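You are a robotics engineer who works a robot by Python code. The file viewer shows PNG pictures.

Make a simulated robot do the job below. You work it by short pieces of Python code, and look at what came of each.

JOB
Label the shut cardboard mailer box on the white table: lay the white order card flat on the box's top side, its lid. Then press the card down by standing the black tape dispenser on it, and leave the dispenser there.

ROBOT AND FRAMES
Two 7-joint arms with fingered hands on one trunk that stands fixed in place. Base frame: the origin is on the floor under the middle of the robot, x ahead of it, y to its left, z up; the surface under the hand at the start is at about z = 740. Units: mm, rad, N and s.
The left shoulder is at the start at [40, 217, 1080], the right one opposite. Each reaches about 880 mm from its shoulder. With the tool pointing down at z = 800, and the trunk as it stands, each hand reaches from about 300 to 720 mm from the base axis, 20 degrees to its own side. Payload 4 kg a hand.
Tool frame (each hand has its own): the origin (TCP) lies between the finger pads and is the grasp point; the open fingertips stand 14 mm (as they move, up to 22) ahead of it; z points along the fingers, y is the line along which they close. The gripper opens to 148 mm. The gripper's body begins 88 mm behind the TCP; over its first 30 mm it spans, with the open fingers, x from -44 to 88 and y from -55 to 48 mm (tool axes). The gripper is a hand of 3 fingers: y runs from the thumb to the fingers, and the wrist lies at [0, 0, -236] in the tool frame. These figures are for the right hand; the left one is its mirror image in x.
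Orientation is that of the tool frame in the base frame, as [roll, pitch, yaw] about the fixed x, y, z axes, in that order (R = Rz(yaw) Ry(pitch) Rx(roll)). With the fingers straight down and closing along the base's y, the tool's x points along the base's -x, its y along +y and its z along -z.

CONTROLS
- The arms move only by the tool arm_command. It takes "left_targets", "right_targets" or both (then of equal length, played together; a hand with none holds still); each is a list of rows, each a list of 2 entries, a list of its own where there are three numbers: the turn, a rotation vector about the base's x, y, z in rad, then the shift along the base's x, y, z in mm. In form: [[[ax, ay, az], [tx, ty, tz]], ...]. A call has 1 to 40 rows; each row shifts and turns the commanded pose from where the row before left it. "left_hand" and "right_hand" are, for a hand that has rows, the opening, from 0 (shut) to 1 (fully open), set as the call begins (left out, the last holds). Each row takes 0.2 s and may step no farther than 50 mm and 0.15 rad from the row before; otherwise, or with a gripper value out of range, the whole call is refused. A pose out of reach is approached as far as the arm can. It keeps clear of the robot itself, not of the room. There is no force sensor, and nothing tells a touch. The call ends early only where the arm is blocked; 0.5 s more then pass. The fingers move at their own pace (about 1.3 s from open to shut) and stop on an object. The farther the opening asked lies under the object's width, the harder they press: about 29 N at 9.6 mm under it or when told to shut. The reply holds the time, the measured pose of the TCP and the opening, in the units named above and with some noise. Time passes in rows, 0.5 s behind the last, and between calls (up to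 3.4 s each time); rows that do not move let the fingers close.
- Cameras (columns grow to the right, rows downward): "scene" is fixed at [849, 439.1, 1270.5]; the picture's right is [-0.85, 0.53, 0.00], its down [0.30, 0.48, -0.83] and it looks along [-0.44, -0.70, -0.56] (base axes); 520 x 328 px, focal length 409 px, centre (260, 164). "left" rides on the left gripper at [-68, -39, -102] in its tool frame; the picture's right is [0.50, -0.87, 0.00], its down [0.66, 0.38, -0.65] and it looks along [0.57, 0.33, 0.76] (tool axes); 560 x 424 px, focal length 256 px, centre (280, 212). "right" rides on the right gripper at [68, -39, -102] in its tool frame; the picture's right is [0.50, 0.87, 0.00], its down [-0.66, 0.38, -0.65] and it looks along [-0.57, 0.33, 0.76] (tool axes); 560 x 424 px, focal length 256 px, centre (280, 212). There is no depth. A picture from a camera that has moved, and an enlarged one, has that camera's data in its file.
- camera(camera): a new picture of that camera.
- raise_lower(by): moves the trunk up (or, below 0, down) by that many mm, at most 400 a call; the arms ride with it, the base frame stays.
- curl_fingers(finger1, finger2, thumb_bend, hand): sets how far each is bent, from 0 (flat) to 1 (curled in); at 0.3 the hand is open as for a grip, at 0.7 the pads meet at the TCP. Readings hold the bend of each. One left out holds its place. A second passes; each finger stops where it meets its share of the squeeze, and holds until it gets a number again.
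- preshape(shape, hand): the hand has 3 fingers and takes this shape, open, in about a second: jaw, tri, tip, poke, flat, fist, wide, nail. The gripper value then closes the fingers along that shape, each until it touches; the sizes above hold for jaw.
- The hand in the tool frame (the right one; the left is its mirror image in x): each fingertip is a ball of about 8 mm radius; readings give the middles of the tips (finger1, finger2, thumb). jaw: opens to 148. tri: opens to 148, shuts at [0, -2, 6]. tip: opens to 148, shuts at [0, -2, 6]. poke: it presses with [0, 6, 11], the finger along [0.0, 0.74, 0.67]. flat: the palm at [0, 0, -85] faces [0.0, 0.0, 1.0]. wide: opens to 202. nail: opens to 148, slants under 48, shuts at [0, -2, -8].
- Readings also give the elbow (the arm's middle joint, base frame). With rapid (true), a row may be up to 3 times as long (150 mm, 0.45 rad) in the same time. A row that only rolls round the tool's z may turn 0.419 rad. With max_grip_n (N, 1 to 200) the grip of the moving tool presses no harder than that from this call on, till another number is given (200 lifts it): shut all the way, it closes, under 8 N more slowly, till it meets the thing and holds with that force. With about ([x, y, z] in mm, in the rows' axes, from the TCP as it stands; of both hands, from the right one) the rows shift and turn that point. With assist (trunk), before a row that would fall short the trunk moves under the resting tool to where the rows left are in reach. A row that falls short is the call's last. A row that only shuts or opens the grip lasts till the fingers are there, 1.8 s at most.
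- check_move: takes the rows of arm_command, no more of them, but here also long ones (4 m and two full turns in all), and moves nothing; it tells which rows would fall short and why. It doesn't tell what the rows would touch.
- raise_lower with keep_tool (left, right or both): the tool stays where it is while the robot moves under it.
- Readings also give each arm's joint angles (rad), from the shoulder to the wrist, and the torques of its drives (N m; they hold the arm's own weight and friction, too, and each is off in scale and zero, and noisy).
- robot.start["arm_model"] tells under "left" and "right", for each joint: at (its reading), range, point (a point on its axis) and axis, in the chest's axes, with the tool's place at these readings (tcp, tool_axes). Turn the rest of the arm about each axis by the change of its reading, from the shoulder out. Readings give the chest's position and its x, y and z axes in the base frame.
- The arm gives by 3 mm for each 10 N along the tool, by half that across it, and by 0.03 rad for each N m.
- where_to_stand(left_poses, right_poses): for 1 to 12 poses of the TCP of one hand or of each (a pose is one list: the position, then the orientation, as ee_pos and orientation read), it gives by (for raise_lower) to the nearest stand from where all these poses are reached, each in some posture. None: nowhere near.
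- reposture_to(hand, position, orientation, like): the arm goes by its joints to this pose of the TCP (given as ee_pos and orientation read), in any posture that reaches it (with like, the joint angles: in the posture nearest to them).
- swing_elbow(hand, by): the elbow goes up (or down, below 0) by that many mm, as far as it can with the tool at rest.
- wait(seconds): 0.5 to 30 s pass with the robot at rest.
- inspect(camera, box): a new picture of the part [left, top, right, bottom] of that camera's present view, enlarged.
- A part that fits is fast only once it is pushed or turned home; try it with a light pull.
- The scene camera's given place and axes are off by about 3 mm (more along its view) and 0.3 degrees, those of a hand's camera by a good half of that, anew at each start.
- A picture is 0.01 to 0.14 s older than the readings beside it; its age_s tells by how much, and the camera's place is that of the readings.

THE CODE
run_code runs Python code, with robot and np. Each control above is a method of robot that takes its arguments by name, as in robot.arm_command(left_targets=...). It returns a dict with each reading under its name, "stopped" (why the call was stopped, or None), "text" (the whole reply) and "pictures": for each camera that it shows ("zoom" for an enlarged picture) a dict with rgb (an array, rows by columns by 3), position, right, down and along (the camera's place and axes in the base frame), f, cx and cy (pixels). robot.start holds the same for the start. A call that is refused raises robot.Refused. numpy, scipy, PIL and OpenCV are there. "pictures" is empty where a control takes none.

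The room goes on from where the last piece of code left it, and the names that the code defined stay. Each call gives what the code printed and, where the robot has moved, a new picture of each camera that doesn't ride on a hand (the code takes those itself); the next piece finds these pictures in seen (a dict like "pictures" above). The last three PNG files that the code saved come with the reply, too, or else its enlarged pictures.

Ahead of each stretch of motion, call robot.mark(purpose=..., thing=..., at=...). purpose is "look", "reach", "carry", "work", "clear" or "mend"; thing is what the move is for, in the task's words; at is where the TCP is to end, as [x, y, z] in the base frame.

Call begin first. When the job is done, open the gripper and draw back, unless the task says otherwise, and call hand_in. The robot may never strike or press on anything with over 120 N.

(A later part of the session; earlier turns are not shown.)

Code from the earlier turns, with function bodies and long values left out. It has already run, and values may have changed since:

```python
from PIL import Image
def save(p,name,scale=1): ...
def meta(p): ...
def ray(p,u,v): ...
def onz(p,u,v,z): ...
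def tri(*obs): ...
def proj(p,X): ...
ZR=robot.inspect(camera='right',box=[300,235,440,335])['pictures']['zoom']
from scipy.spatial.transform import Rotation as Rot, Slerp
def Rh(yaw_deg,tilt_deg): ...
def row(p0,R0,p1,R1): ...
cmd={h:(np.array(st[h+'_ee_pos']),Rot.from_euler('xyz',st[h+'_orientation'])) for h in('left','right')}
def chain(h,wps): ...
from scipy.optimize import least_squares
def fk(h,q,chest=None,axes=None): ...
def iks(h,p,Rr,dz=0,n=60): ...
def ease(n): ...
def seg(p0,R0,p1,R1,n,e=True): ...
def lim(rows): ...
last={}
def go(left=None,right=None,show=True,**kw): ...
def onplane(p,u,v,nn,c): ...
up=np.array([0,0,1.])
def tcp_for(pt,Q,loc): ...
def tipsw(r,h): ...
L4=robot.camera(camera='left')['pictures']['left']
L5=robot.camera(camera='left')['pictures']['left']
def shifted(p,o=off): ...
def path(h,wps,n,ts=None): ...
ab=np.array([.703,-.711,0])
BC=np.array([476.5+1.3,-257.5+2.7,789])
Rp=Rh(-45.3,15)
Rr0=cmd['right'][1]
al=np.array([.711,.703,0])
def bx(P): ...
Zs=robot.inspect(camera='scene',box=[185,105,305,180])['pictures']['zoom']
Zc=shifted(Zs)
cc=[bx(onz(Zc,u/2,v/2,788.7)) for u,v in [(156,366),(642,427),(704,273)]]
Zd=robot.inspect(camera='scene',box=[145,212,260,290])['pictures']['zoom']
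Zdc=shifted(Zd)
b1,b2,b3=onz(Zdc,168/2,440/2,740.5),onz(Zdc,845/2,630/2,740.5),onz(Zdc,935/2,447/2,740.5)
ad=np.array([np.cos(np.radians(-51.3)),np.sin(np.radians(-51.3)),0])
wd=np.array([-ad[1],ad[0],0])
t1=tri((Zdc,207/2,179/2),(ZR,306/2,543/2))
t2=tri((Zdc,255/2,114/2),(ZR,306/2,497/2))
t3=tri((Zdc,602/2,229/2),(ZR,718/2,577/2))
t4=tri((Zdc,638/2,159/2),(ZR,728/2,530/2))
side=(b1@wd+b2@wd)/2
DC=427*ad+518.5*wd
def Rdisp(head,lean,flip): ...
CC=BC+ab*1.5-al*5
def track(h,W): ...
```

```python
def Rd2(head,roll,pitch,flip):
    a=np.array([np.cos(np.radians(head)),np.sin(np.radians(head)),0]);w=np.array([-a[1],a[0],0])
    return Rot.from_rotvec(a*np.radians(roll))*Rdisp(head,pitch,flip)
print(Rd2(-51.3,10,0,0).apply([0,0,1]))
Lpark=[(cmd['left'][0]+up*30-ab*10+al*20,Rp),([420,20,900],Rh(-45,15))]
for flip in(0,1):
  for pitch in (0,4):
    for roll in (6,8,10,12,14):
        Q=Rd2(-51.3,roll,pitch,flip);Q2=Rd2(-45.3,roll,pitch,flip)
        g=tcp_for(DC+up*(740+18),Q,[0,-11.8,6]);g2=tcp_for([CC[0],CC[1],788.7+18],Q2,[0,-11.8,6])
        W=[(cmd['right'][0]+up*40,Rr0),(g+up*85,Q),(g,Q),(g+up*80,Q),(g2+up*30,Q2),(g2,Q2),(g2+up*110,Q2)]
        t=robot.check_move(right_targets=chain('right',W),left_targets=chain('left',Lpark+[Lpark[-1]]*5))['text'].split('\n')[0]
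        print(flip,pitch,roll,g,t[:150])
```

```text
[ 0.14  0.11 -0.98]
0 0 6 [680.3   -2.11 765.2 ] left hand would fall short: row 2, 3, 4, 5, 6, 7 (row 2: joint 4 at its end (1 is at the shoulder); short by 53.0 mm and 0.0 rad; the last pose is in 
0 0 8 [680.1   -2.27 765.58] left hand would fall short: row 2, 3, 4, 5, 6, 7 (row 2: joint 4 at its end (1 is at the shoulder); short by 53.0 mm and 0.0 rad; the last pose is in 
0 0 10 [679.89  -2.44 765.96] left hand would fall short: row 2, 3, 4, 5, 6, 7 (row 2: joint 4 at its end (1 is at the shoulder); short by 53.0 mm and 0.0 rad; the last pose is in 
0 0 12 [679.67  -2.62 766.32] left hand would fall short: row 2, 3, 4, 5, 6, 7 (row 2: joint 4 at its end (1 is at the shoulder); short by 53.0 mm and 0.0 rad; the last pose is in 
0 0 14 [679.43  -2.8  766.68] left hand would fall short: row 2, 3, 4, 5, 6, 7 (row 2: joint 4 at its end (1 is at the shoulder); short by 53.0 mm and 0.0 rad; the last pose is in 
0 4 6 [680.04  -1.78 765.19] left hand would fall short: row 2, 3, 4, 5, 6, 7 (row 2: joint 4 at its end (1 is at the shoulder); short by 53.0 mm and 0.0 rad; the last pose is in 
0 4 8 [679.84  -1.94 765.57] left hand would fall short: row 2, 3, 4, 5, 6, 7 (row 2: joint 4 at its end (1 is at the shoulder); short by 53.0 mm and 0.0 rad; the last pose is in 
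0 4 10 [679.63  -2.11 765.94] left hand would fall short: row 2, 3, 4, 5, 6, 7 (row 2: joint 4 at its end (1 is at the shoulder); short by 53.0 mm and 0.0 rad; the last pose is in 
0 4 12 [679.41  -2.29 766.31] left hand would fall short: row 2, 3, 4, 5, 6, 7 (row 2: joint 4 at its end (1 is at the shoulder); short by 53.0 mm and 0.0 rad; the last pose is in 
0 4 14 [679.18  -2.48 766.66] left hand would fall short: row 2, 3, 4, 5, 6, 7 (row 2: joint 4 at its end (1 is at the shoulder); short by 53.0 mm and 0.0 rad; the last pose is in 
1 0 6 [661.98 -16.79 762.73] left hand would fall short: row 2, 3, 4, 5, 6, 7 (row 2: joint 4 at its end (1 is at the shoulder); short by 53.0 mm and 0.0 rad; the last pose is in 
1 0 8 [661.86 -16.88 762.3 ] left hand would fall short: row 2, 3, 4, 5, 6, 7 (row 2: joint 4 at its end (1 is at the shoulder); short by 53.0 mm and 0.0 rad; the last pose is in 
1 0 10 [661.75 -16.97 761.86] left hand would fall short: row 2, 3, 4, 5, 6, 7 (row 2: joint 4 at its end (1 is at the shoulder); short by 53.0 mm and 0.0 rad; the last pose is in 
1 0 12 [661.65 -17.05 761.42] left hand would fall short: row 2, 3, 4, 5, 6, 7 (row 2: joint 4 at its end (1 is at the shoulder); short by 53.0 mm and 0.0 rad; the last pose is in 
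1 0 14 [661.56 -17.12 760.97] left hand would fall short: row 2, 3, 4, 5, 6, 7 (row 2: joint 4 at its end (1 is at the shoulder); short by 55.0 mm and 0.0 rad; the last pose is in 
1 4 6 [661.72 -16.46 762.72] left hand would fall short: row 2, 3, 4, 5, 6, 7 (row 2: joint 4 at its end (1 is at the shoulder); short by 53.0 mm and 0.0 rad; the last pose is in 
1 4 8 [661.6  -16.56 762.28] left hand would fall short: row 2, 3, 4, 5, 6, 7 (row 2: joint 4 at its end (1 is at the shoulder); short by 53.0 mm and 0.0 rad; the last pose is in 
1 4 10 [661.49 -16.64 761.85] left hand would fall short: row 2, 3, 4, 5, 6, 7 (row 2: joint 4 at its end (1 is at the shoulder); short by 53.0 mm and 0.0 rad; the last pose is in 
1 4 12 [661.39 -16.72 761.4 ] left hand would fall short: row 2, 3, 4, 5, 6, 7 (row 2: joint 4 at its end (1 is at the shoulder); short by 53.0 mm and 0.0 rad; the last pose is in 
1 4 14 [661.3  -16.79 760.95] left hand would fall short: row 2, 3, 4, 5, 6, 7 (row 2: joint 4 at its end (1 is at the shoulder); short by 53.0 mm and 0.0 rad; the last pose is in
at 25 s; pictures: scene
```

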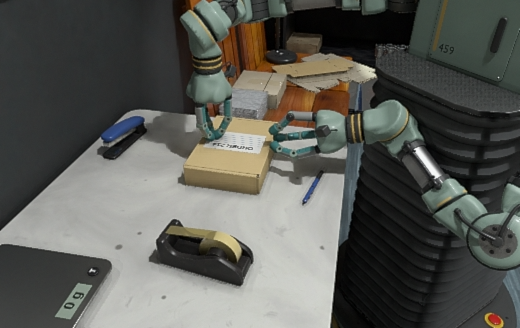

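```python
for pk in ([420,-40,830],[400,-20,820],[420,20,820],[400,-80,830]):
    print(pk,robot.check_move(left_targets=chain('left',[(pk,Rh(-55,15))]))['text'].split('\n')[0][:140])
Lpark=[(np.array([400,-20,820.]),Rh(-55,15))]
for flip in(0,1):
  for pitch in (0,4):
    for roll in (6,8,10,12,14):
        Q=Rd2(-51.3,roll,pitch,flip);Q2=Rd2(-45.3,roll,pitch,flip)
        g=tcp_for(DC+up*(740+18),Q,[0,-11.8,6]);g2=tcp_for([CC[0],CC[1],788.7+18],Q2,[0,-11.8,6])
        W=[(cmd['right'][0]+up*40,Rr0),(g+up*85,Q),(g,Q),(g+up*80,Q),(g2+up*30,Q2),(g2,Q2),(g2+up*110,Q2)]
        t=robot.check_move(right_targets=chain('right',W),left_targets=chain('left',Lpark*7))['text']
        print(flip,pitch,roll,[l[:150] for l in t.split('\n') if 'fingertips' not in l])
```

```text
[420, -40, 830] every row is in reach
[400, -20, 820] every row is in reach
[420, 20, 820] every row is in reach
[400, -80, 830] every row is in reach
0 0 6 ['right hand would fall short: row 2, 3, 4 (row 2: the arm is stretched; short by 9.0 mm and 0.017 rad; another posture of the arm reaches the last pose']
0 0 8 ['right hand would fall short: row 3 (row 3: the arm is stretched; short by 11.0 mm and 0.0 rad; another posture of the arm reaches the last pose; with ']
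0 0 10 ['every row is in reach']
0 0 12 ['every row is in reach']
0 0 14 ['every row is in reach']
0 4 6 ['right hand would fall short: row 3 (row 3: the arm is stretched; short by 30.0 mm and 0.0 rad; another posture of the arm reaches the last pose; with ']
0 4 8 ['every row is in reach']
0 4 10 ['every row is in reach']
0 4 12 ['every row is in reach']
0 4 14 ['every row is in reach']
1 0 6 ['every row is in reach']
1 0 8 ['every row is in reach']
1 0 10 ['every row is in reach']
1 0 12 ['every row is in reach']
1 0 14 ['every row is in reach']
1 4 6 ['every row is in reach']
1 4 8 ['every row is in reach']
1 4 10 ['every row is in reach']
1 4 12 ['every row is in reach']
1 4 14 ['every row is in reach']
at 25 s; pictures: scene
```

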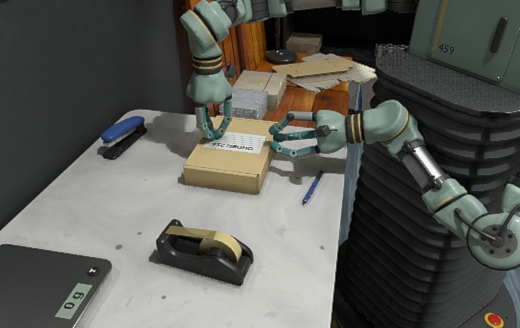

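```python
Q=Rd2(-51.3,7,0,1);Q2=Rd2(-45.3,7,0,1)
g=tcp_for(DC+up*(740+17.5),Q,[0,-11.8,6]);print(g)
WLp=seg(*cmd['left'],[400,-20,822],Rh(-55,15),12)
pr=cmd['right'][0]
robot.mark(purpose='clear',thing='white order card',at=[float(x) for x in pr+up*32])
r=go(right=[(pr+up*8,Rr0),(pr+up*20,Rr0),(pr+up*32,Rr0)],left=WLp[:3],show=False)
sl=Slerp([0,1],Rot.concatenate([Rr0,Q]))
WR=path('right',[([590,-160,880],sl(.55)),(g+up*75,Q)],19)
WLr=WLp[3:]+[WLp[-1]]*(len(WR)-9)
print(lim(chain('right',WR)),min(w[0][2] for w in WR))
chk=robot.check_move(right_targets=chain('right',WR+[(g,Q)]),left_targets=chain('left',WLr+[WLr[-1]]))['text'];print(chk)
if chk.startswith('every row') and lim(chain('right',WR))[0]<.15:
    robot.mark(purpose='reach',thing='black tape dispenser',at=[float(x) for x in g])
    r=go(right=WR,left=WLr,right_hand=0.78)
    print(tipsw(r,'right'))
    R11=robot.camera(camera='right')['pictures']['right'];save(R11,'r.png',2)
    Zd=robot.inspect(camera='scene',box=[110,165,300,300])['pictures']['zoom'];save(Zd,'z1.png',2)
```

```text
[661.92 -16.84 762.02]
stopped None clock 26.3
(np.float64(0.14829398878126523), np.float64(21.556297288418158)) 837.0172186576672
every row is in reach
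left fingertips at the last pose, as now bent (base frame): [[413.0, -14.0, 814.0], [390.0, -31.0, 814.0], [405.0, -28.0, 837.0]]
right fingertips at the last pose, as now bent (base frame): [[663.0, -21.0, 756.0], [657.0, -14.0, 756.0], [667.0, -12.0, 759.0]]
left pos [399.9, -19.0, 823.5] err [-0.1  1.   1.5] rot err deg [0.19 0.07 0.44] w 15.1 tips [[-13.7, 8.0, 5.7], [13.5, 8.3, 5.9], [0.0, -16.0, 5.9]] q [0.682, 0.742, -1.349, 2.403, 0.134, -0.827, -1.984] elbow [226.9, 441.5, 859.5]
right pos [662.5, -16.0, 837.1] err [0.58 0.84 0.08] rot err deg [ 0.09 -0.11  0.02] w 114.0 tips [[56.3, 32.1, 5.4], [-55.8, 31.8, 5.8], [0.9, -65.6, 6.2]] q [1.342, -0.059, -0.843, 0.744, 1.593, -2.142, -2.466] elbow [398.6, -174.1, 1017.6]
stopped None clock 31.6
[[673.39 -79.43 827.75]
 [603.54   8.25 827.39]
 [714.45  24.5  839.1 ]]
at 32 s; pictures: scene, r.png, z1.png
```

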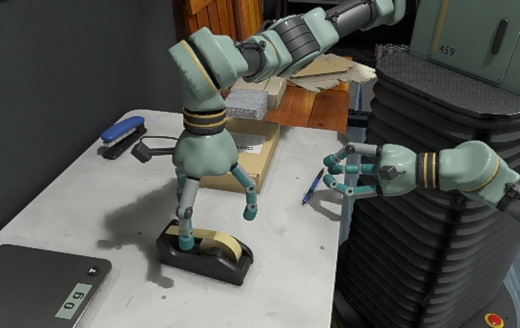

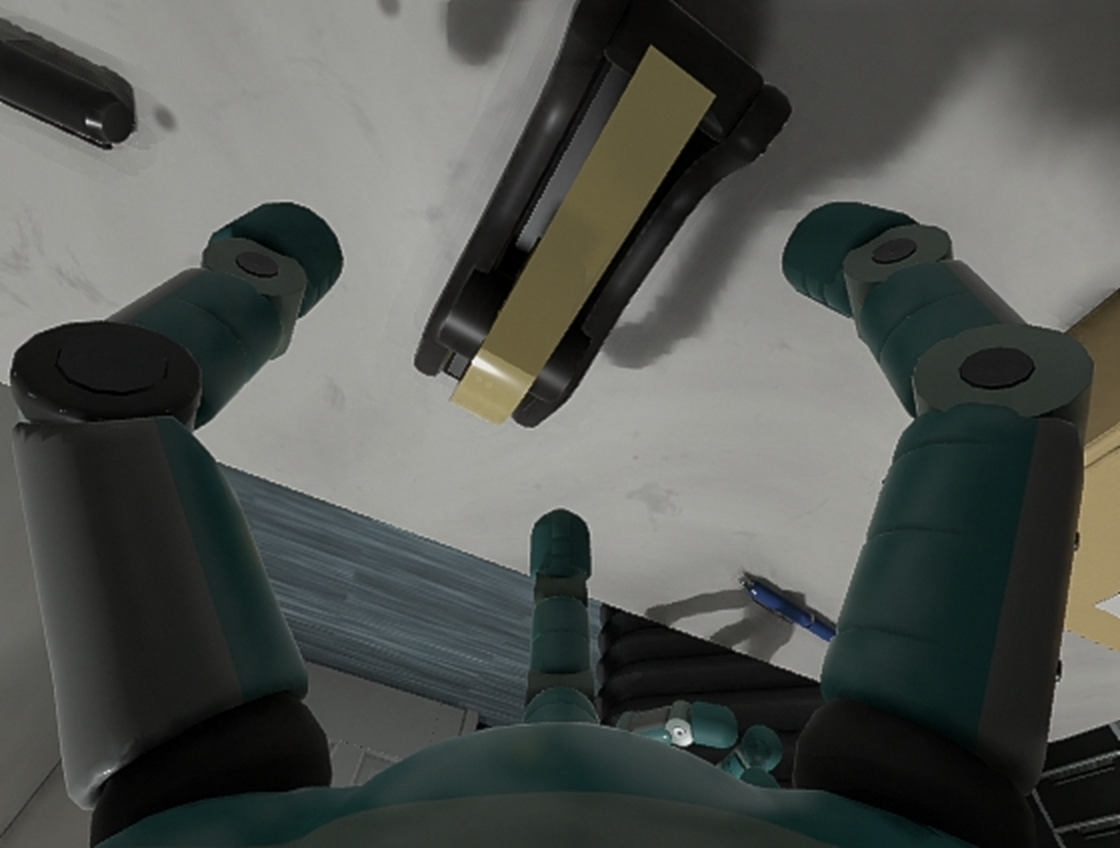

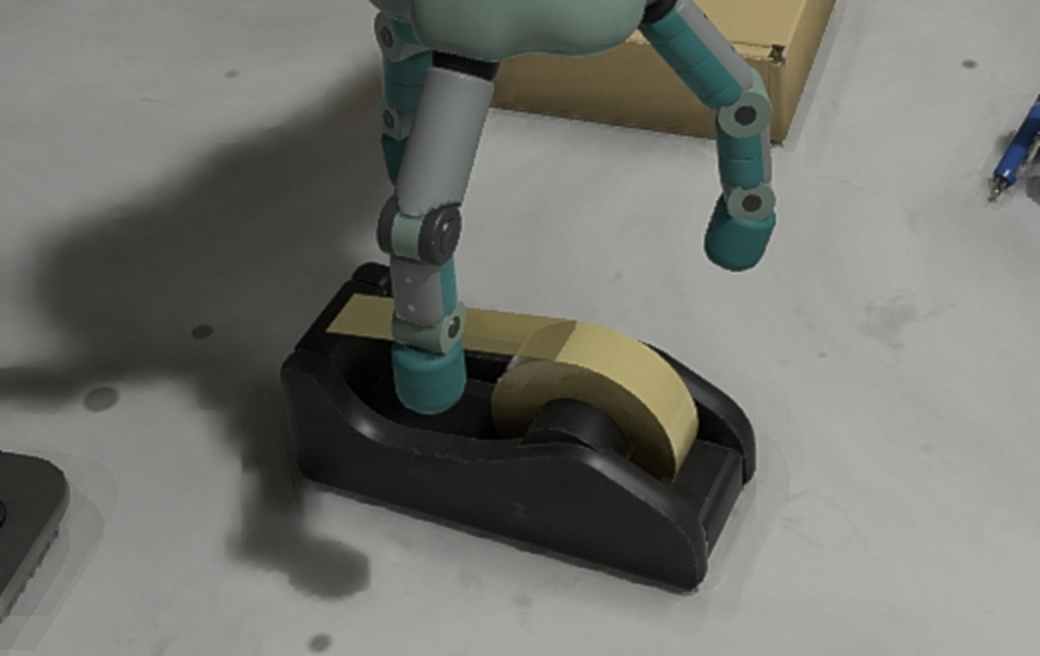

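```python
def dx(P): return np.array([(P-DC)@ad,(P-DC)@wd,P[2]])
for a_,b_ in (((207,179),(652,45)),((255,114),(716,96))):
    t=tri((Zdc0 if False else Zdc,a_[0]/2,a_[1]/2),(R11,b_[0]/2,b_[1]/2));print(dx(t[0]),t[1],dx(onz(R11,b_[0]/2,b_[1]/2,796)))
print('tape edge',dx(onz(R11,483/2,345/2,811)),dx(onz(R11,536/2,375/2,811)))
print('tips',[dx(t) for t in tipsw(r,'right')])
print(dx(onz(R11,415/2,362/2,742)),dx(onz(R11,568/2,30/2,742)))
```

```text
[ 67.81   9.12 795.82] [0.4, 0.4] [ 68.13   9.38 796.  ]
[ 67.66  -9.73 796.45] [0.3, 0.3] [ 67.88  -9.61 796.  ]
tape edge [-16.03   9.93 811.  ] [-16.25  -8.52 811.  ]
tips [array([ 56.02, -42.63, 827.75]), array([-56.08, -42.32, 827.39]), array([  0.59,  54.39, 839.1 ])]
[-85.8  30.9 742. ] [ 58.19  32.12 742.  ]
at 32 s; pictures: none, as the robot has not moved
```

```python
g=g-wd*1.5+up*1
robot.mark(purpose='reach',thing='black tape dispenser',at=[float(x) for x in g])
r=go(right=seg(*cmd['right'],g,Q,6))
print([dx(t) for t in tipsw(r,'right')])
R12=robot.camera(camera='right')['pictures']['right']
r=go(right=[cmd['right']],right_hand=0,max_grip_n=200)
print([dx(t) for t in tipsw(r,'right')],r['right_bend'],r['right_joint torques'])
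R13=robot.camera(camera='right')['pictures']['right'];save(R13,'r.png',2)
Zd=robot.inspect(camera='scene',box=[130,190,280,295])['pictures']['zoom'];save(Zd,'z1.png',2)
print(dx(onz(R13,0,0,796)))
```

```text
right pos [662.0, -16.8, 764.4] err [1.25 0.97 1.38] rot err deg [ 0.09 -0.11  0.02] w 114.0 tips [[56.3, 32.1, 5.4], [-55.8, 31.8, 5.8], [0.9, -65.6, 6.2]] q [1.243, -0.066, -0.874, 0.689, 1.447, -1.943, -2.609] elbow [391.4, -171.1, 979.6]
stopped None clock 33.3
[array([ 56.33, -43.52, 755.05]), array([-55.77, -43.21, 754.69]), array([  0.9,  53.5, 766.4])]
right pos [661.7, -17.3, 762.7] err [ 0.95  0.47 -0.32] rot err deg [ 0.09 -0.11 -0.09] w 79.0 tips [[37.3, 23.3, 6.5], [-41.4, 24.2, 6.2], [-0.8, -50.3, 5.1]] q [1.243, -0.066, -0.876, 0.691, 1.447, -1.943, -2.606] elbow [391.1, -170.7, 982.3]
stopped None clock 35.8
[array([ 37.49, -35.28, 753.35]), array([-41.21, -36.08, 753.54]), array([ -0.49,  37.64, 763.89])] [0.5, 0.49, 0.47] [17.5, -2.46, 2.41, 5.06, 0.23, 0.66, 0.06]
[ 33.17  82.19 796.  ]
at 36 s; pictures: scene, r.png, z1.png
```

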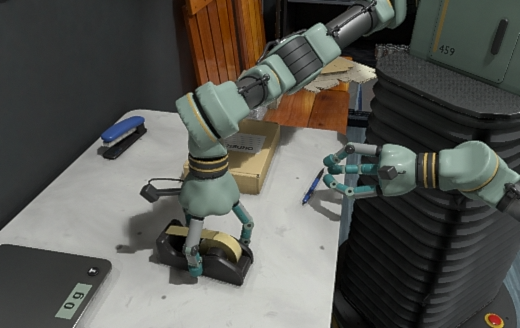

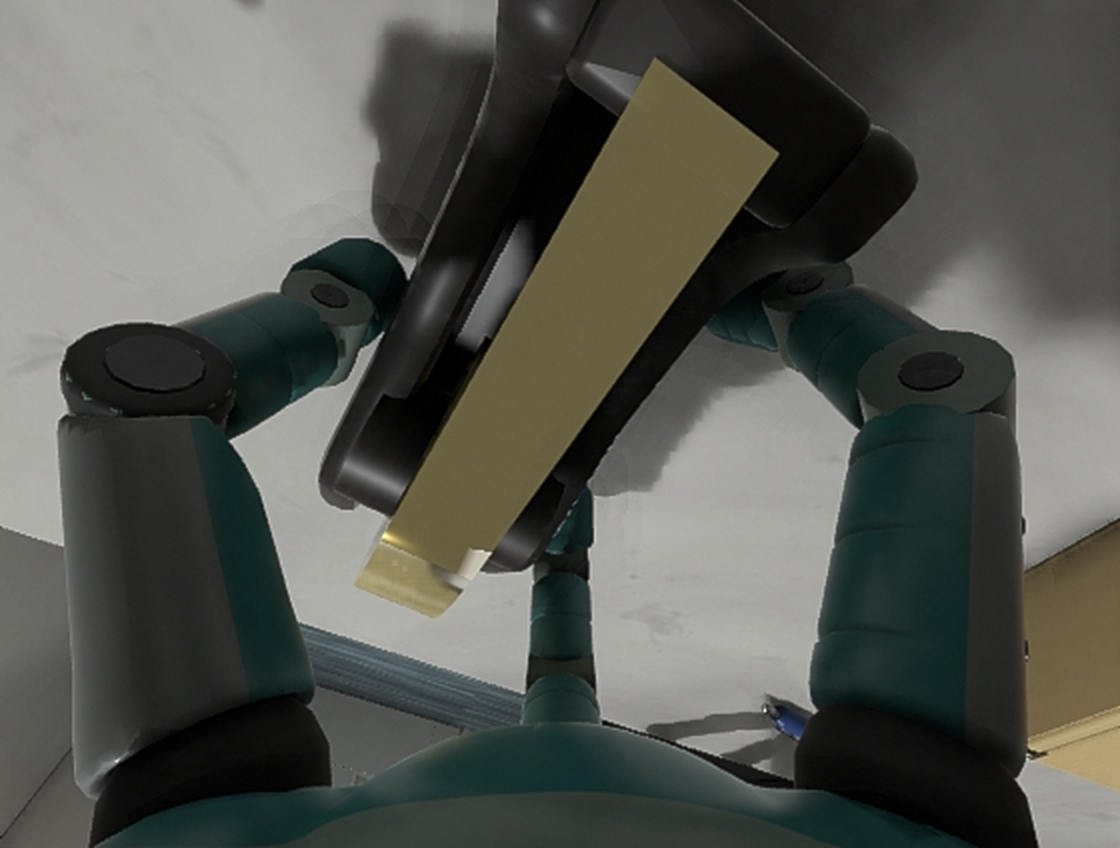

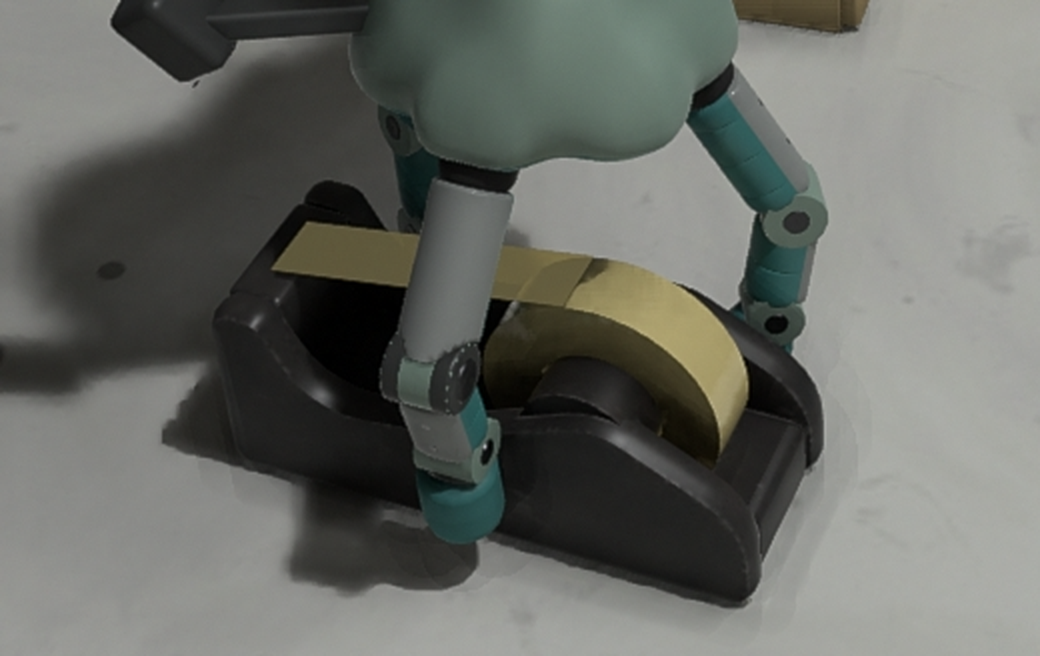

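```python
pg=np.array(r['right_ee_pos']);Qg=Rot.from_euler('xyz',r['right_orientation'])
dloc=Qg.inv().apply(DC+up*740-pg);print('dispenser base centre in tool',dloc)
g2=tcp_for([CC[0],CC[1],788.7],Q2,dloc);print(g2)
robot.mark(purpose='carry',thing='black tape dispenser',at=[float(x) for x in g2])
r=go(right=path('right',[(g+up*35,Q),(g+up*78-wd*15,Q)],6))
print(r['right_joint torques'])
R14=robot.camera(camera='right')['pictures']['right'];save(R14,'r.png',2)
Zd=robot.inspect(camera='scene',box=[120,150,290,290])['pictures']['zoom'];save(Zd,'z1.png',2)
```

```text
dispenser base centre in tool [-0.25 -9.98 24.13]
[ 466.34 -268.6   811.43]
right pos [650.6, -26.3, 841.8] err [1.56 0.85 0.78] rot err deg [ 0.09 -0.11  0.02] w 42.0 tips [[20.3, 11.2, 5.9], [-25.2, 13.6, 6.1], [0.2, -32.3, 5.7]] q [1.302, -0.003, -0.831, 0.899, 1.667, -2.25, -2.342] elbow [396.5, -193.2, 1003.8]
stopped None clock 37.6
[17.56, -0.87, 2.51, 3.95, 0.01, -0.02, 0.1]
at 39 s; pictures: scene, r.png, z1.png
```

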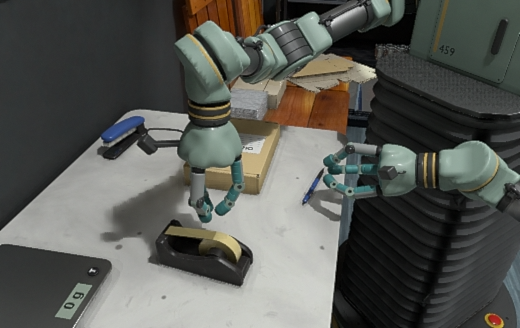

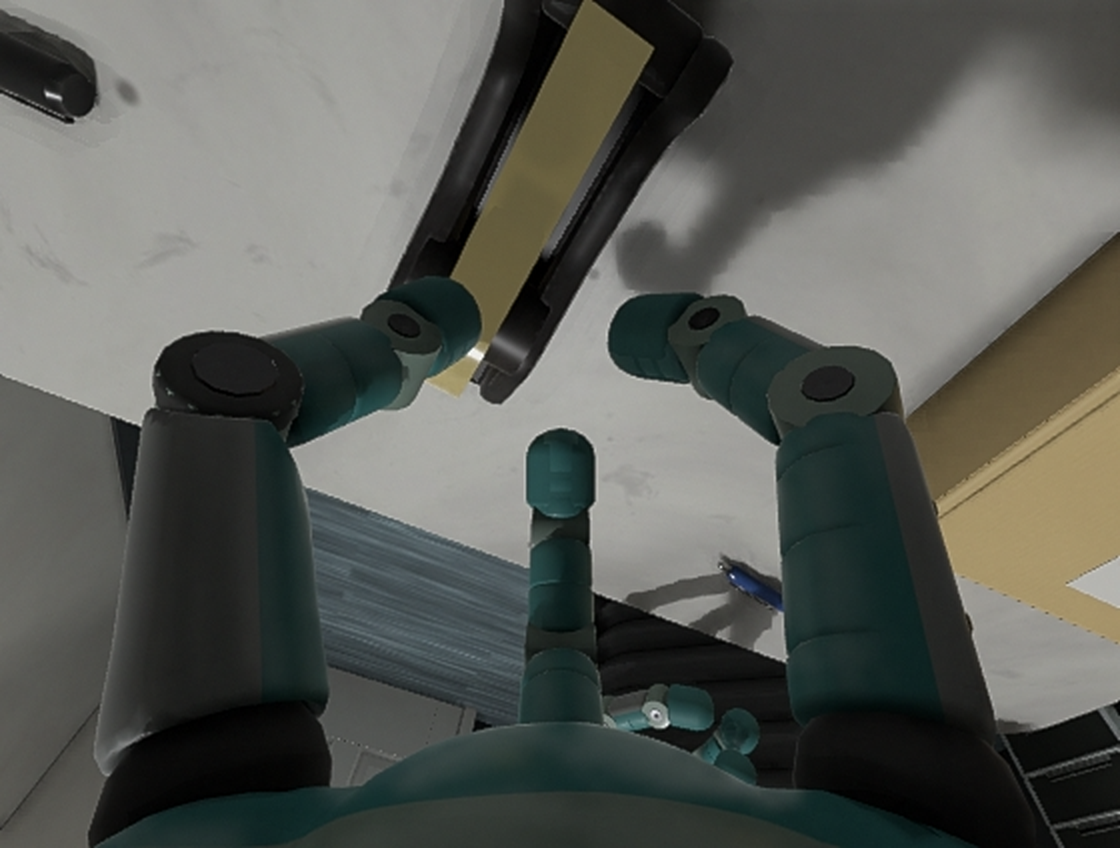

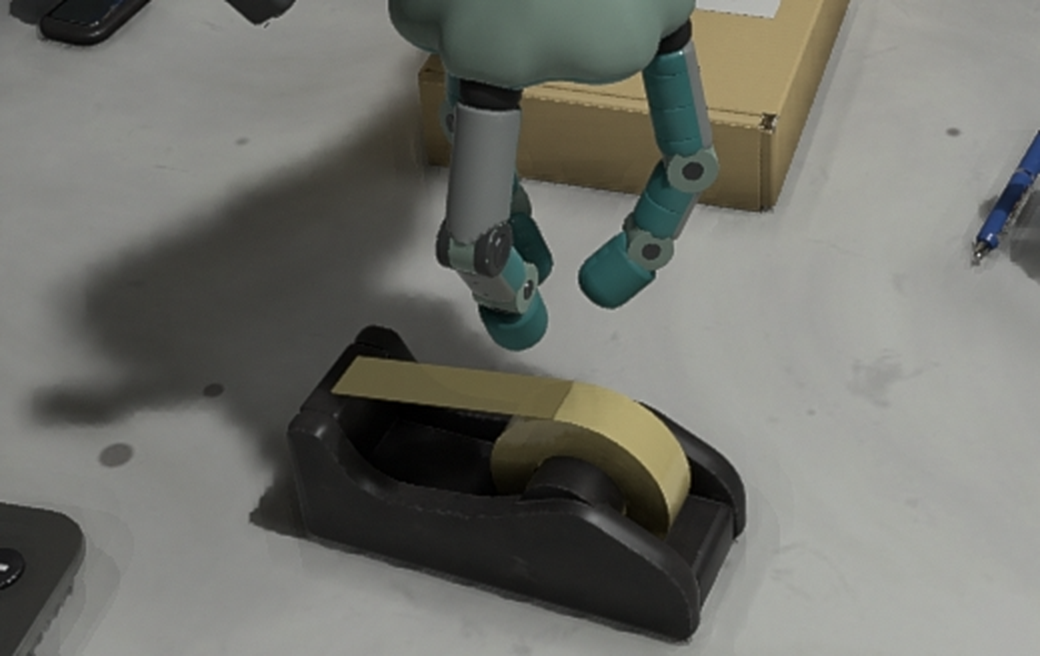

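```python
print(last['text'])
print('before',dx(onz(R11,652/2,45/2,796)),dx(onz(R11,716/2,96/2,796)))
print('gripped',dx(onz(R13,655/2,57/2,796)),dx(onz(R13,779/2,154/2,796)))
print('after',dx(onz(R14,654/2,48/2,796)))
Zdc2=shifted(Zd)
print('after scene',dx(onz(Zdc2,332/2,392/2,796)),dx(onz(Zdc2,359/2,356/2,796)),dx(onz(Zdc2,555/2,420/2,811)),dx(onz(Zdc2,575/2,381/2,811)))
print('before scene',dx(onz(Zdc,207/2,179/2,796)),dx(onz(Zdc,255/2,114/2,796)),dx(onz(Zdc,602/2,229/2,811)),dx(onz(Zdc,638/2,159/2,811)))
a_=Image.fromarray(R12['rgb'].astype(np.uint8)).crop((100,0,480,330)).resize((760,660),Image.LANCZOS);b_=Image.fromarray(R13['rgb'].astype(np.uint8)).crop((100,0,480,330)).resize((760,660),Image.LANCZOS)
im=Image.new('RGB',(1520,660));im.paste(a_,(0,0));im.paste(b_,(760,0));im=im.point(lambda v:int(255*(v/255)**.6));im.save('cmp.png')
R15=robot.camera(camera='right')['pictures']['right'];save(R15,'r.png',2)
```

```text
clock: 37.6
left_ee_pos: [399.9, -19.2, 823.4]
left_orientation: [-1.838, 0.0, -2.526]
left_grip_width: 15.1
left_shape: jaw
left_bend: [0.65, 0.66, 0.66]
left_fingertips: [[-13.7, 8.0, 5.7], [13.5, 8.3, 5.9], [0.0, -16.0, 5.9]]
left_joint angles: [0.682, 0.742, -1.349, 2.403, 0.134, -0.827, -1.984]
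left_joint torques: [9.47, 3.89, 4.11, 5.2, -0.6, 0.27, -0.01]
left_elbow: [226.9, 441.5, 859.5]
right_ee_pos: [650.6, -26.3, 841.8]
right_orientation: [-3.017, 0.0, -0.895]
right_grip_width: 42.0
right_shape: jaw
right_bend: [0.62, 0.59, 0.57]
right_fingertips: [[20.3, 11.2, 5.9], [-25.2, 13.6, 6.1], [0.2, -32.3, 5.7]]
right_joint angles: [1.302, -0.003, -0.831, 0.899, 1.667, -2.25, -2.342]
right_joint torques: [17.56, -0.87, 2.51, 3.95, 0.01, -0.02, 0.1]
right_elbow: [396.5, -193.2, 1003.8]
right joints allow a turn about the tool's z of: [5.411, -0.524]
trunk travel left (down, up): [-250.0, 256.0]
chest position: [5.4, 1.7, 1078.1]
chest axes: [[1.0, 0.0, -0.0045], [0.0, 1.0, -0.0009], [0.0045, 0.0009, 1.0]]
before [ 68.13   9.38 796.  ] [ 67.88  -9.61 796.  ]
gripped [ 68.8    9.78 796.  ] [ 68.55  -9.37 796.  ]
after [ 68.3   -8.54 796.  ]
after scene [ 67.57  10.03 796.  ] [ 67.8   -9.25 796.  ] [-18.93  10.49 811.  ] [-17.58  -8.68 811.  ]
before scene [ 67.38   9.02 796.  ] [ 67.74 -10.37 796.  ] [-18.25   9.78 811.  ] [-16.9   -9.44 811.  ]
at 39 s; pictures: cmp.png, r.png
```

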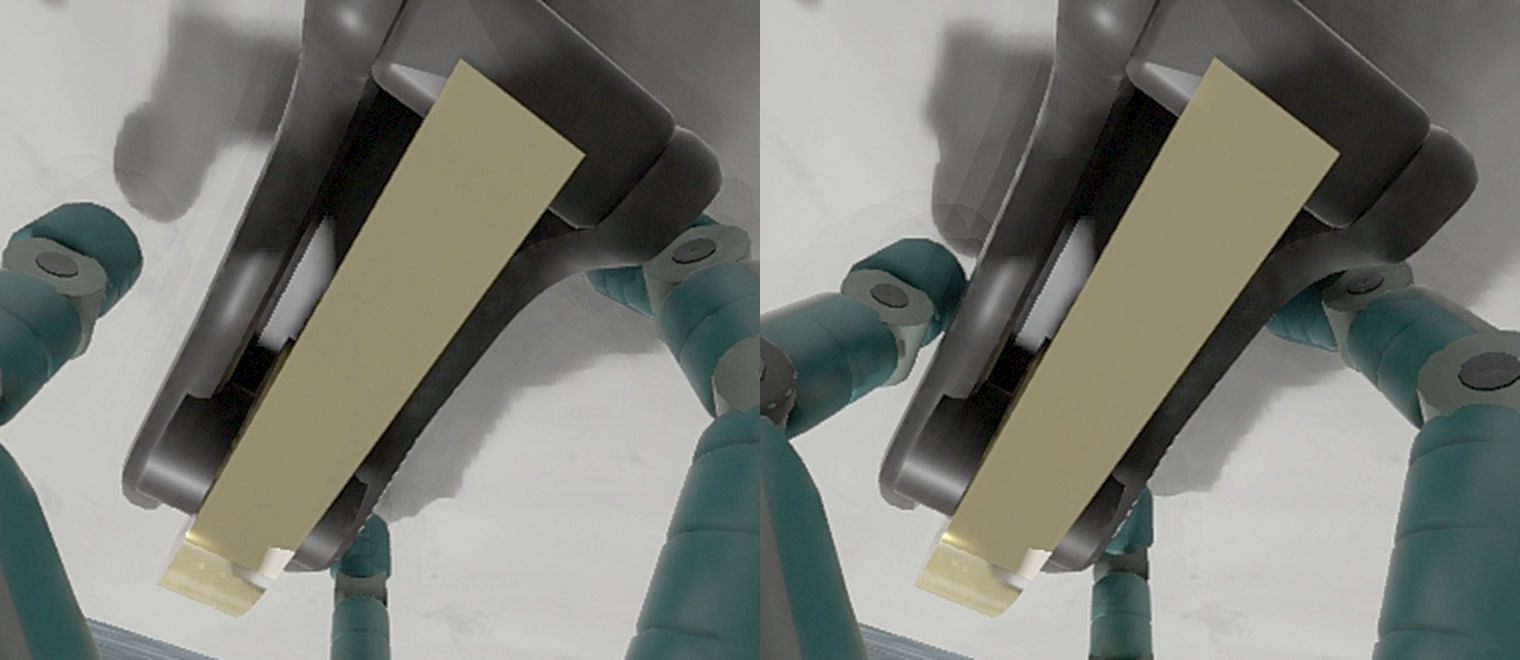

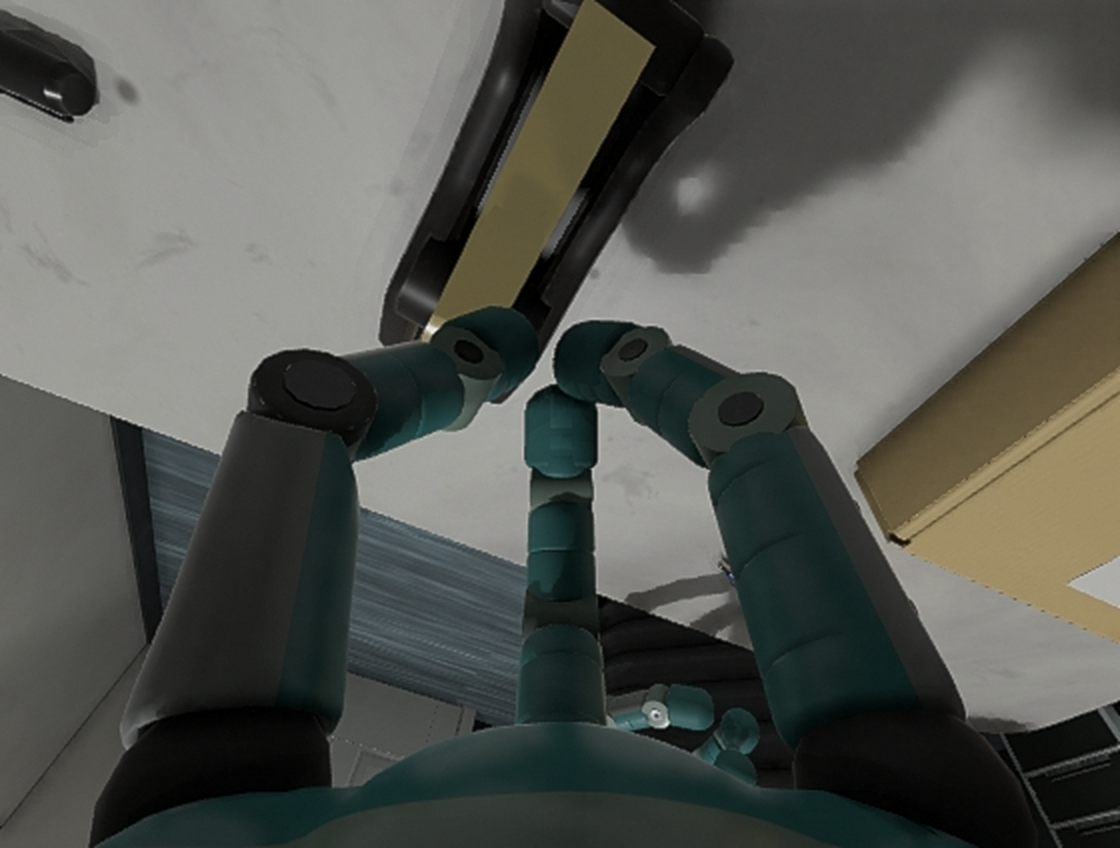

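```python
DC2=DC+wd*0.9+ad*0.2
Q=Rd2(-51.3,6,0,1);Q2=Rd2(-45.3,6,0,1)
g=tcp_for(DC2-ad*4+up*(740+15.5),Q,[0,-12,6])-wd*1.5
print(g,[dx(g+Q.apply(t)) for t in([41,24,6],[-41,24,6],[0,-48,6])])
print(robot.check_move(right_targets=chain('right',[(g+up*72,Q),(g,Q)]))['text'].split('\n')[0])
robot.mark(purpose='mend',thing='black tape dispenser',at=[float(x) for x in g])
r=go(right=seg(*cmd['right'],g+up*72,Q,4),right_hand=0.75,max_grip_n=200)
print([dx(t) for t in tipsw(r,'right')],r['right_joint torques'])
```

```text
[658.98 -14.32 760.21] [array([ 37.2 , -36.4 , 751.74]), array([-44.8 , -36.4 , 751.74]), array([ -3.8 ,  35.2 , 759.26])]
every row is in reach
right pos [659.2, -12.4, 832.6] err [0.22 1.92 0.39] rot err deg [-0.07 -0.19  0.02] w 106.9 tips [[54.8, 31.8, 6.2], [-55.1, 31.9, 6.8], [-0.1, -63.0, 6.0]] q [1.337, -0.077, -0.834, 0.726, 1.578, -2.15, -2.466] elbow [398.9, -166.5, 1013.0]
stopped None clock 40.2
[array([ 49.68, -42.73, 823.22]), array([-60.22, -42.81, 822.28]), array([ -5.29,  51.49, 833.34])] [17.97, -1.31, 2.2, 4.51, -0.13, 0.22, 0.07]
at 40 s; pictures: scene
```

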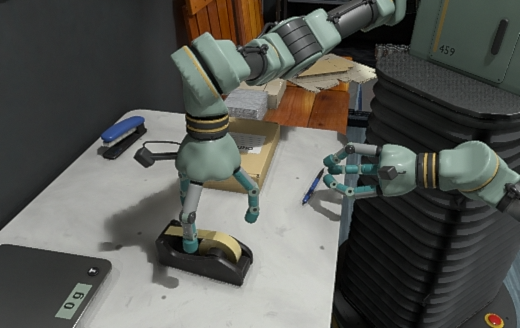

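```python
r=go(right=seg(*cmd['right'],g,Q,6))
print([dx(t) for t in tipsw(r,'right')],r['right_joint torques'])
R16=robot.camera(camera='right')['pictures']['right']
r=go(right=[cmd['right']],right_hand=0.3)
print([dx(t) for t in tipsw(r,'right')],r['right_bend'],r['right_joint torques'])
r=robot.wait(seconds=0.7)
print(r['clock'],r['right_grip_width'],r['right_fingertips'],[dx(t) for t in tipsw(r,'right')],r['right_bend'],r['right_joint torques'])
R17=robot.camera(camera='right')['pictures']['right'];save(R17,'r.png',2)
Zd=robot.inspect(camera='scene',box=[160,225,240,290])['pictures']['zoom'];im=Image.fromarray(Zd['rgb'].astype(np.uint8)).resize((1040,656),Image.LANCZOS).point(lambda v:int(255*(v/255)**.6));im.save('z1.png')
```

```text
right pos [658.1, -13.8, 760.6] err [-0.88  0.52  0.39] rot err deg [ 0.02 -0.12  0.02] w 106.9 tips [[54.8, 31.8, 6.2], [-55.1, 31.9, 6.8], [-0.1, -63.0, 6.0]] q [1.246, -0.087, -0.867, 0.654, 1.433, -1.944, -2.618] elbow [389.8, -161.9, 980.5]
stopped None clock 41.8
[array([ 50.06, -44.47, 751.11]), array([-59.84, -44.54, 750.39]), array([ -4.88,  49.75, 761.34])] [17.08, -1.78, 1.63, 4.51, -0.15, 0.25, 0.08]
right pos [658.4, -14.7, 759.9] err [-0.58 -0.38 -0.31] rot err deg [-0.13 -0.02 -0.09] w 61.4 tips [[13.2, 17.0, 0.2], [-12.2, 17.5, 2.2], [0.3, -51.2, 5.9]] q [1.246, -0.087, -0.867, 0.654, 1.435, -1.95, -2.613] elbow [389.8, -161.9, 980.5]
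stopped None clock 43.8
[array([  9.31, -30.77, 757.97]), array([-16.09, -31.01, 755.88]), array([ -3.48,  37.68, 759.33])] [0.65, 0.65, 0.47] [18.29, -4.18, 2.44, 5.45, 0.55, 0.88, 0.1]
44.5 62.2 [[13.7, 16.8, 1.9], [-12.1, 16.2, 2.4], [0.4, -51.7, 5.2]] [array([  9.96, -30.41, 756.13]), array([-15.84, -29.82, 755.65]), array([ -3.51,  38.04, 759.77])] [0.65, 0.66, 0.46] [18.4, -4.09, 2.57, 5.78, 0.39, 1.16, 0.09]
at 45 s; pictures: scene, r.png, z1.png
```

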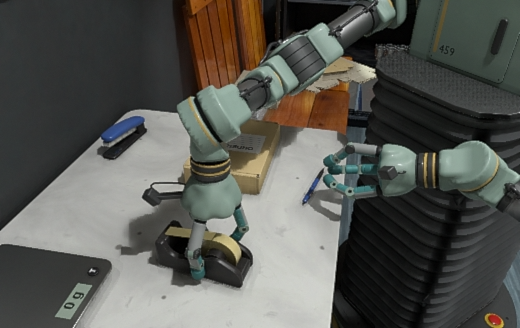

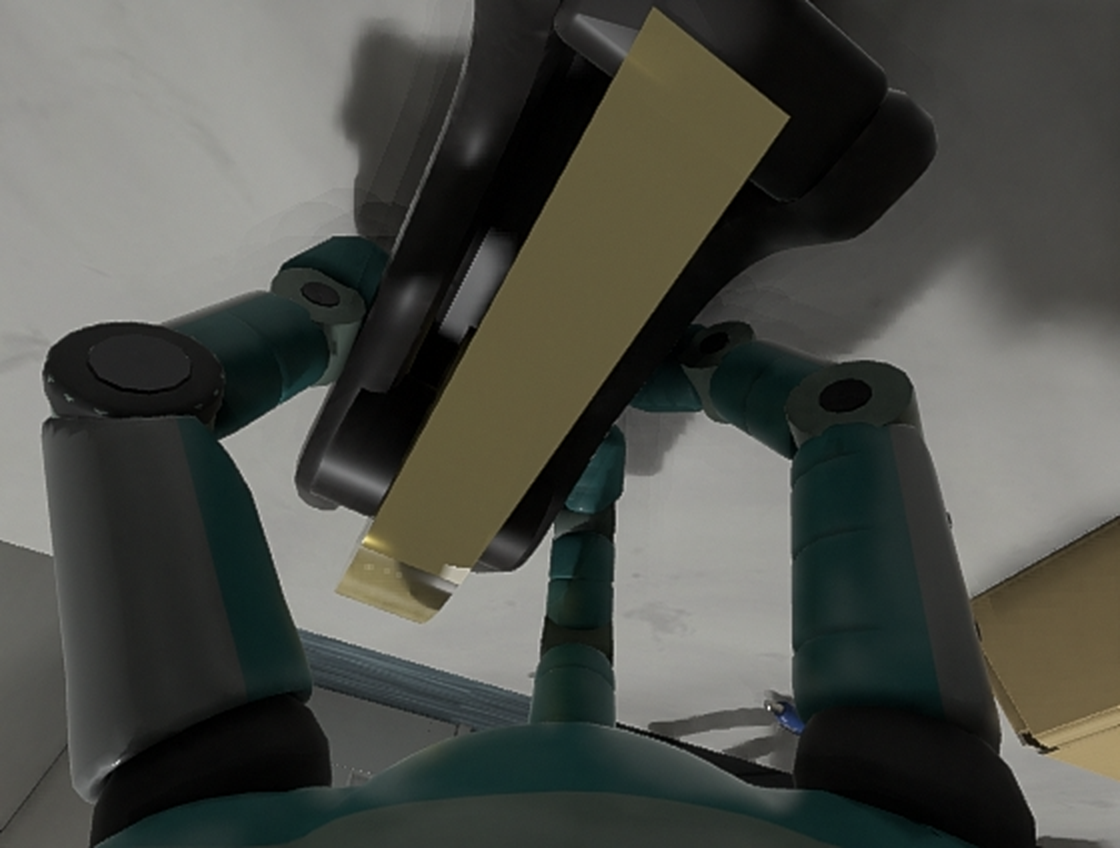

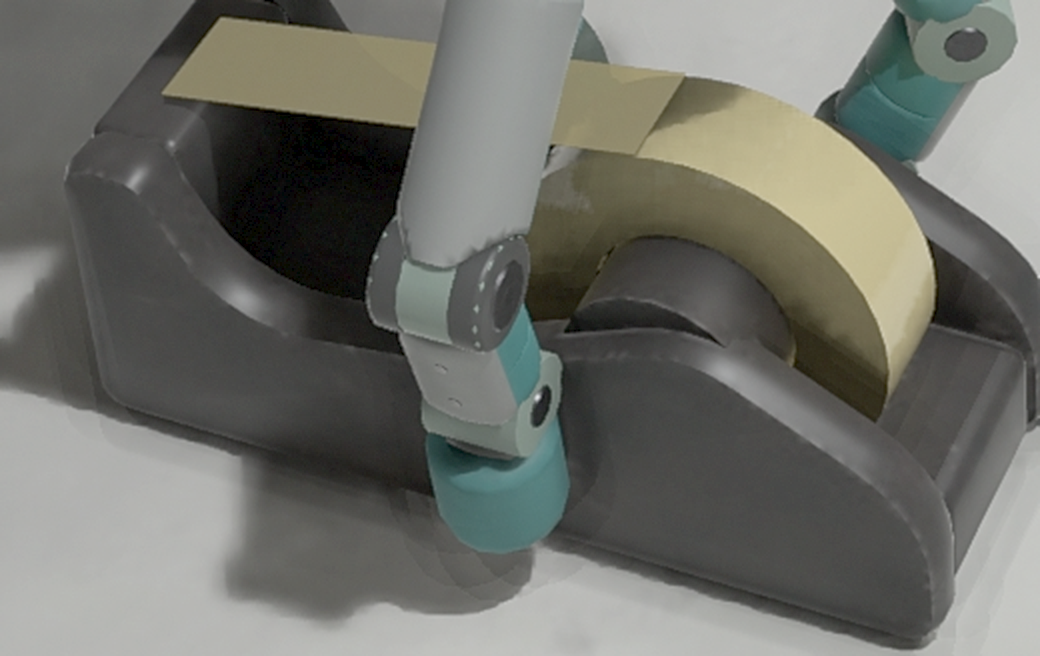

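```python
robot.mark(purpose='carry',thing='black tape dispenser',at=[float(x) for x in g2])
r=go(right=[(g+up*2,Q),(g+up*5,Q),(g+up*9,Q),(g+up*14,Q)])
print([dx(t) for t in tipsw(r,'right')],r['right_bend'],r['right_joint torques'])
R18=robot.camera(camera='right')['pictures']['right'];save(R18,'r.png',2)
Zd2=robot.inspect(camera='scene',box=[140,205,270,295])['pictures']['zoom'];im=Image.fromarray(Zd2['rgb'].astype(np.uint8)).resize((1040,656),Image.LANCZOS).point(lambda v:int(255*(v/255)**.7));im.save('z1.png')
```

```text
right pos [658.9, -13.8, 774.9] err [-0.08  0.52  0.69] rot err deg [0.04 0.04 0.02] w 61.7 tips [[13.7, 13.7, 1.9], [-13.5, 13.8, 2.2], [-0.7, -53.2, 4.4]] q [1.258, -0.08, -0.855, 0.686, 1.463, -1.998, -2.576] elbow [391.4, -162.9, 985.0]
stopped None clock 45.8
[array([  9.44, -26.32, 771.57]), array([-17.76, -26.4 , 771.28]), array([ -4.98,  40.47, 776.08])] [0.65, 0.66, 0.45] [20.66, -0.84, 3.23, 6.59, 0.0, 0.27, 0.13]
at 46 s; pictures: scene, r.png, z1.png
```

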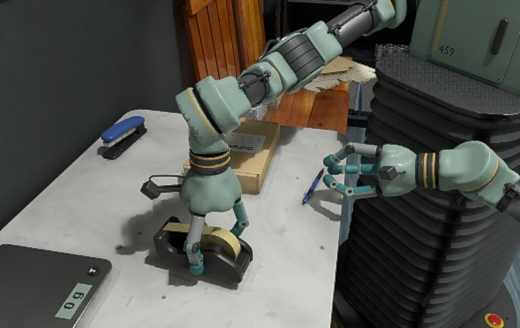

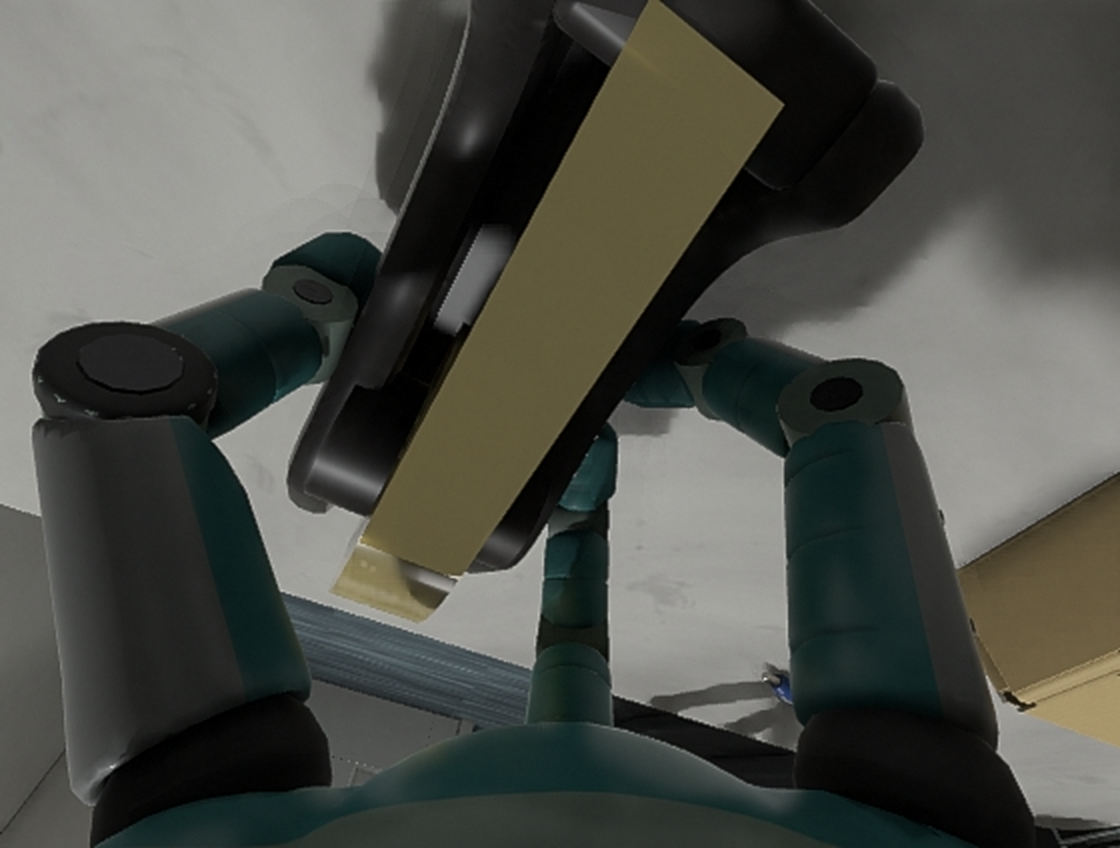

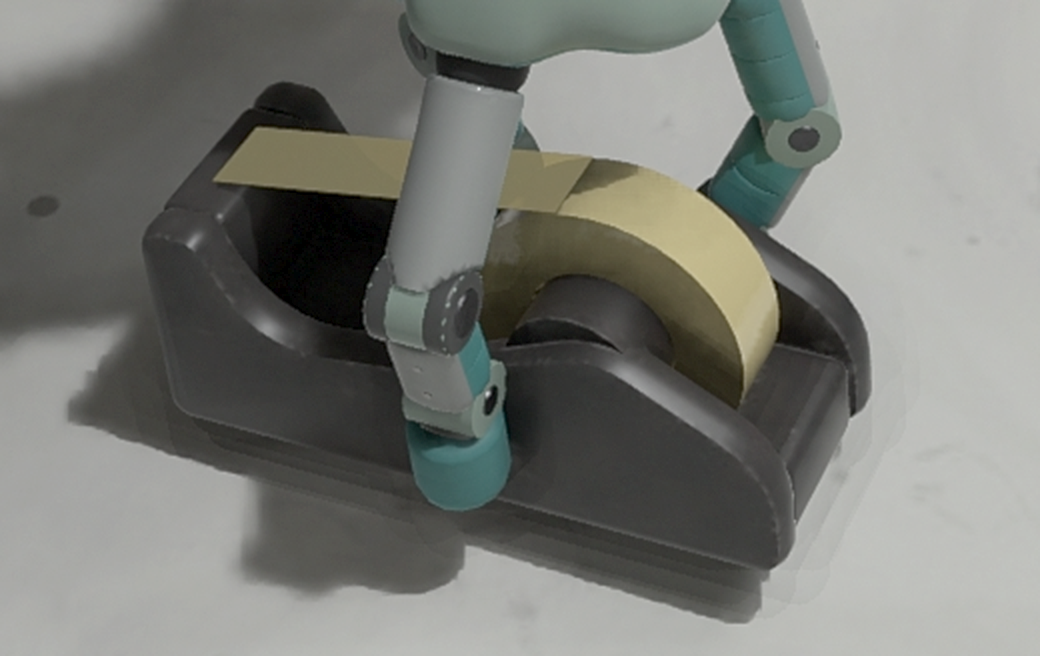

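```python
Zc=shifted(Zd2)
def disp_pts(Zc,Rc,m): return [tri((Zc,a[0]/2,a[1]/2),(Rc,b[0]/2,b[1]/2)) for a,b in m]
T=disp_pts(Zc,R18,[((255,127),(784,104))]);print([(dx(t[0]),t[1]) for t in T])
# body pose from scene points with known body coordinates (taken while it stood on the table)
body={'t1':[67.8,9.3,56],'t2':[67.7,-9.7,56.2],'t3':[-18.0,9.9,71],'t4':[-17,-9.3,71.1]}
for k,uv in(('b1',(168,440)),('b2',(845,630))): body[k]=list(dx(onplane(Zdc,uv[0]/2,uv[1]/2,wd,side))-[0,0,740])
obsS={'t1':(213,181),'t2':(255,127),'t3':(560,212),'t4':(593,157),'b1':(183,416),'b2':(775,568)}
obsR={'t2':(784,104)}
B0=np.c_[ad,wd,up]
def fitpose(Zc,obsS,Rc,obsR,x0):
    def f(x):
        Rb=Rot.from_rotvec(x[3:]/100).as_matrix();res=[]
        for cam,o,wt in((Zc,obsS,1),(Rc,obsR,1)):
            for k,uv in o.items():
                P=x[:3]+B0@Rb@np.array(body[k]);oo,d=ray(cam,uv[0]/2,uv[1]/2);res+=list(wt*np.cross(P-oo,d))
        return res
    s=least_squares(f,x0);return s.x[:3],np.degrees(s.x[3:]/100),np.sqrt(2*s.cost)
Pb,ang,e=fitpose(Zc,obsS,R18,obsR,np.r_[DC+up*754,0,0,0]);print(dx(Pb),ang,e)
pg=np.array(r['right_ee_pos']);Qg=Rot.from_euler('xyz',r['right_orientation'])
dloc=Qg.inv().apply(Pb-pg);print(dloc)
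```

```text
[(array([ 68.48,  -5.68, 806.57]), [0.5, 0.5])]
[ -0.52   4.69 751.73] [1.78 1.18 0.46] 1.3407975216403656
[  3.76 -15.07  24.88]
at 46 s; pictures: none, as the robot has not moved
```

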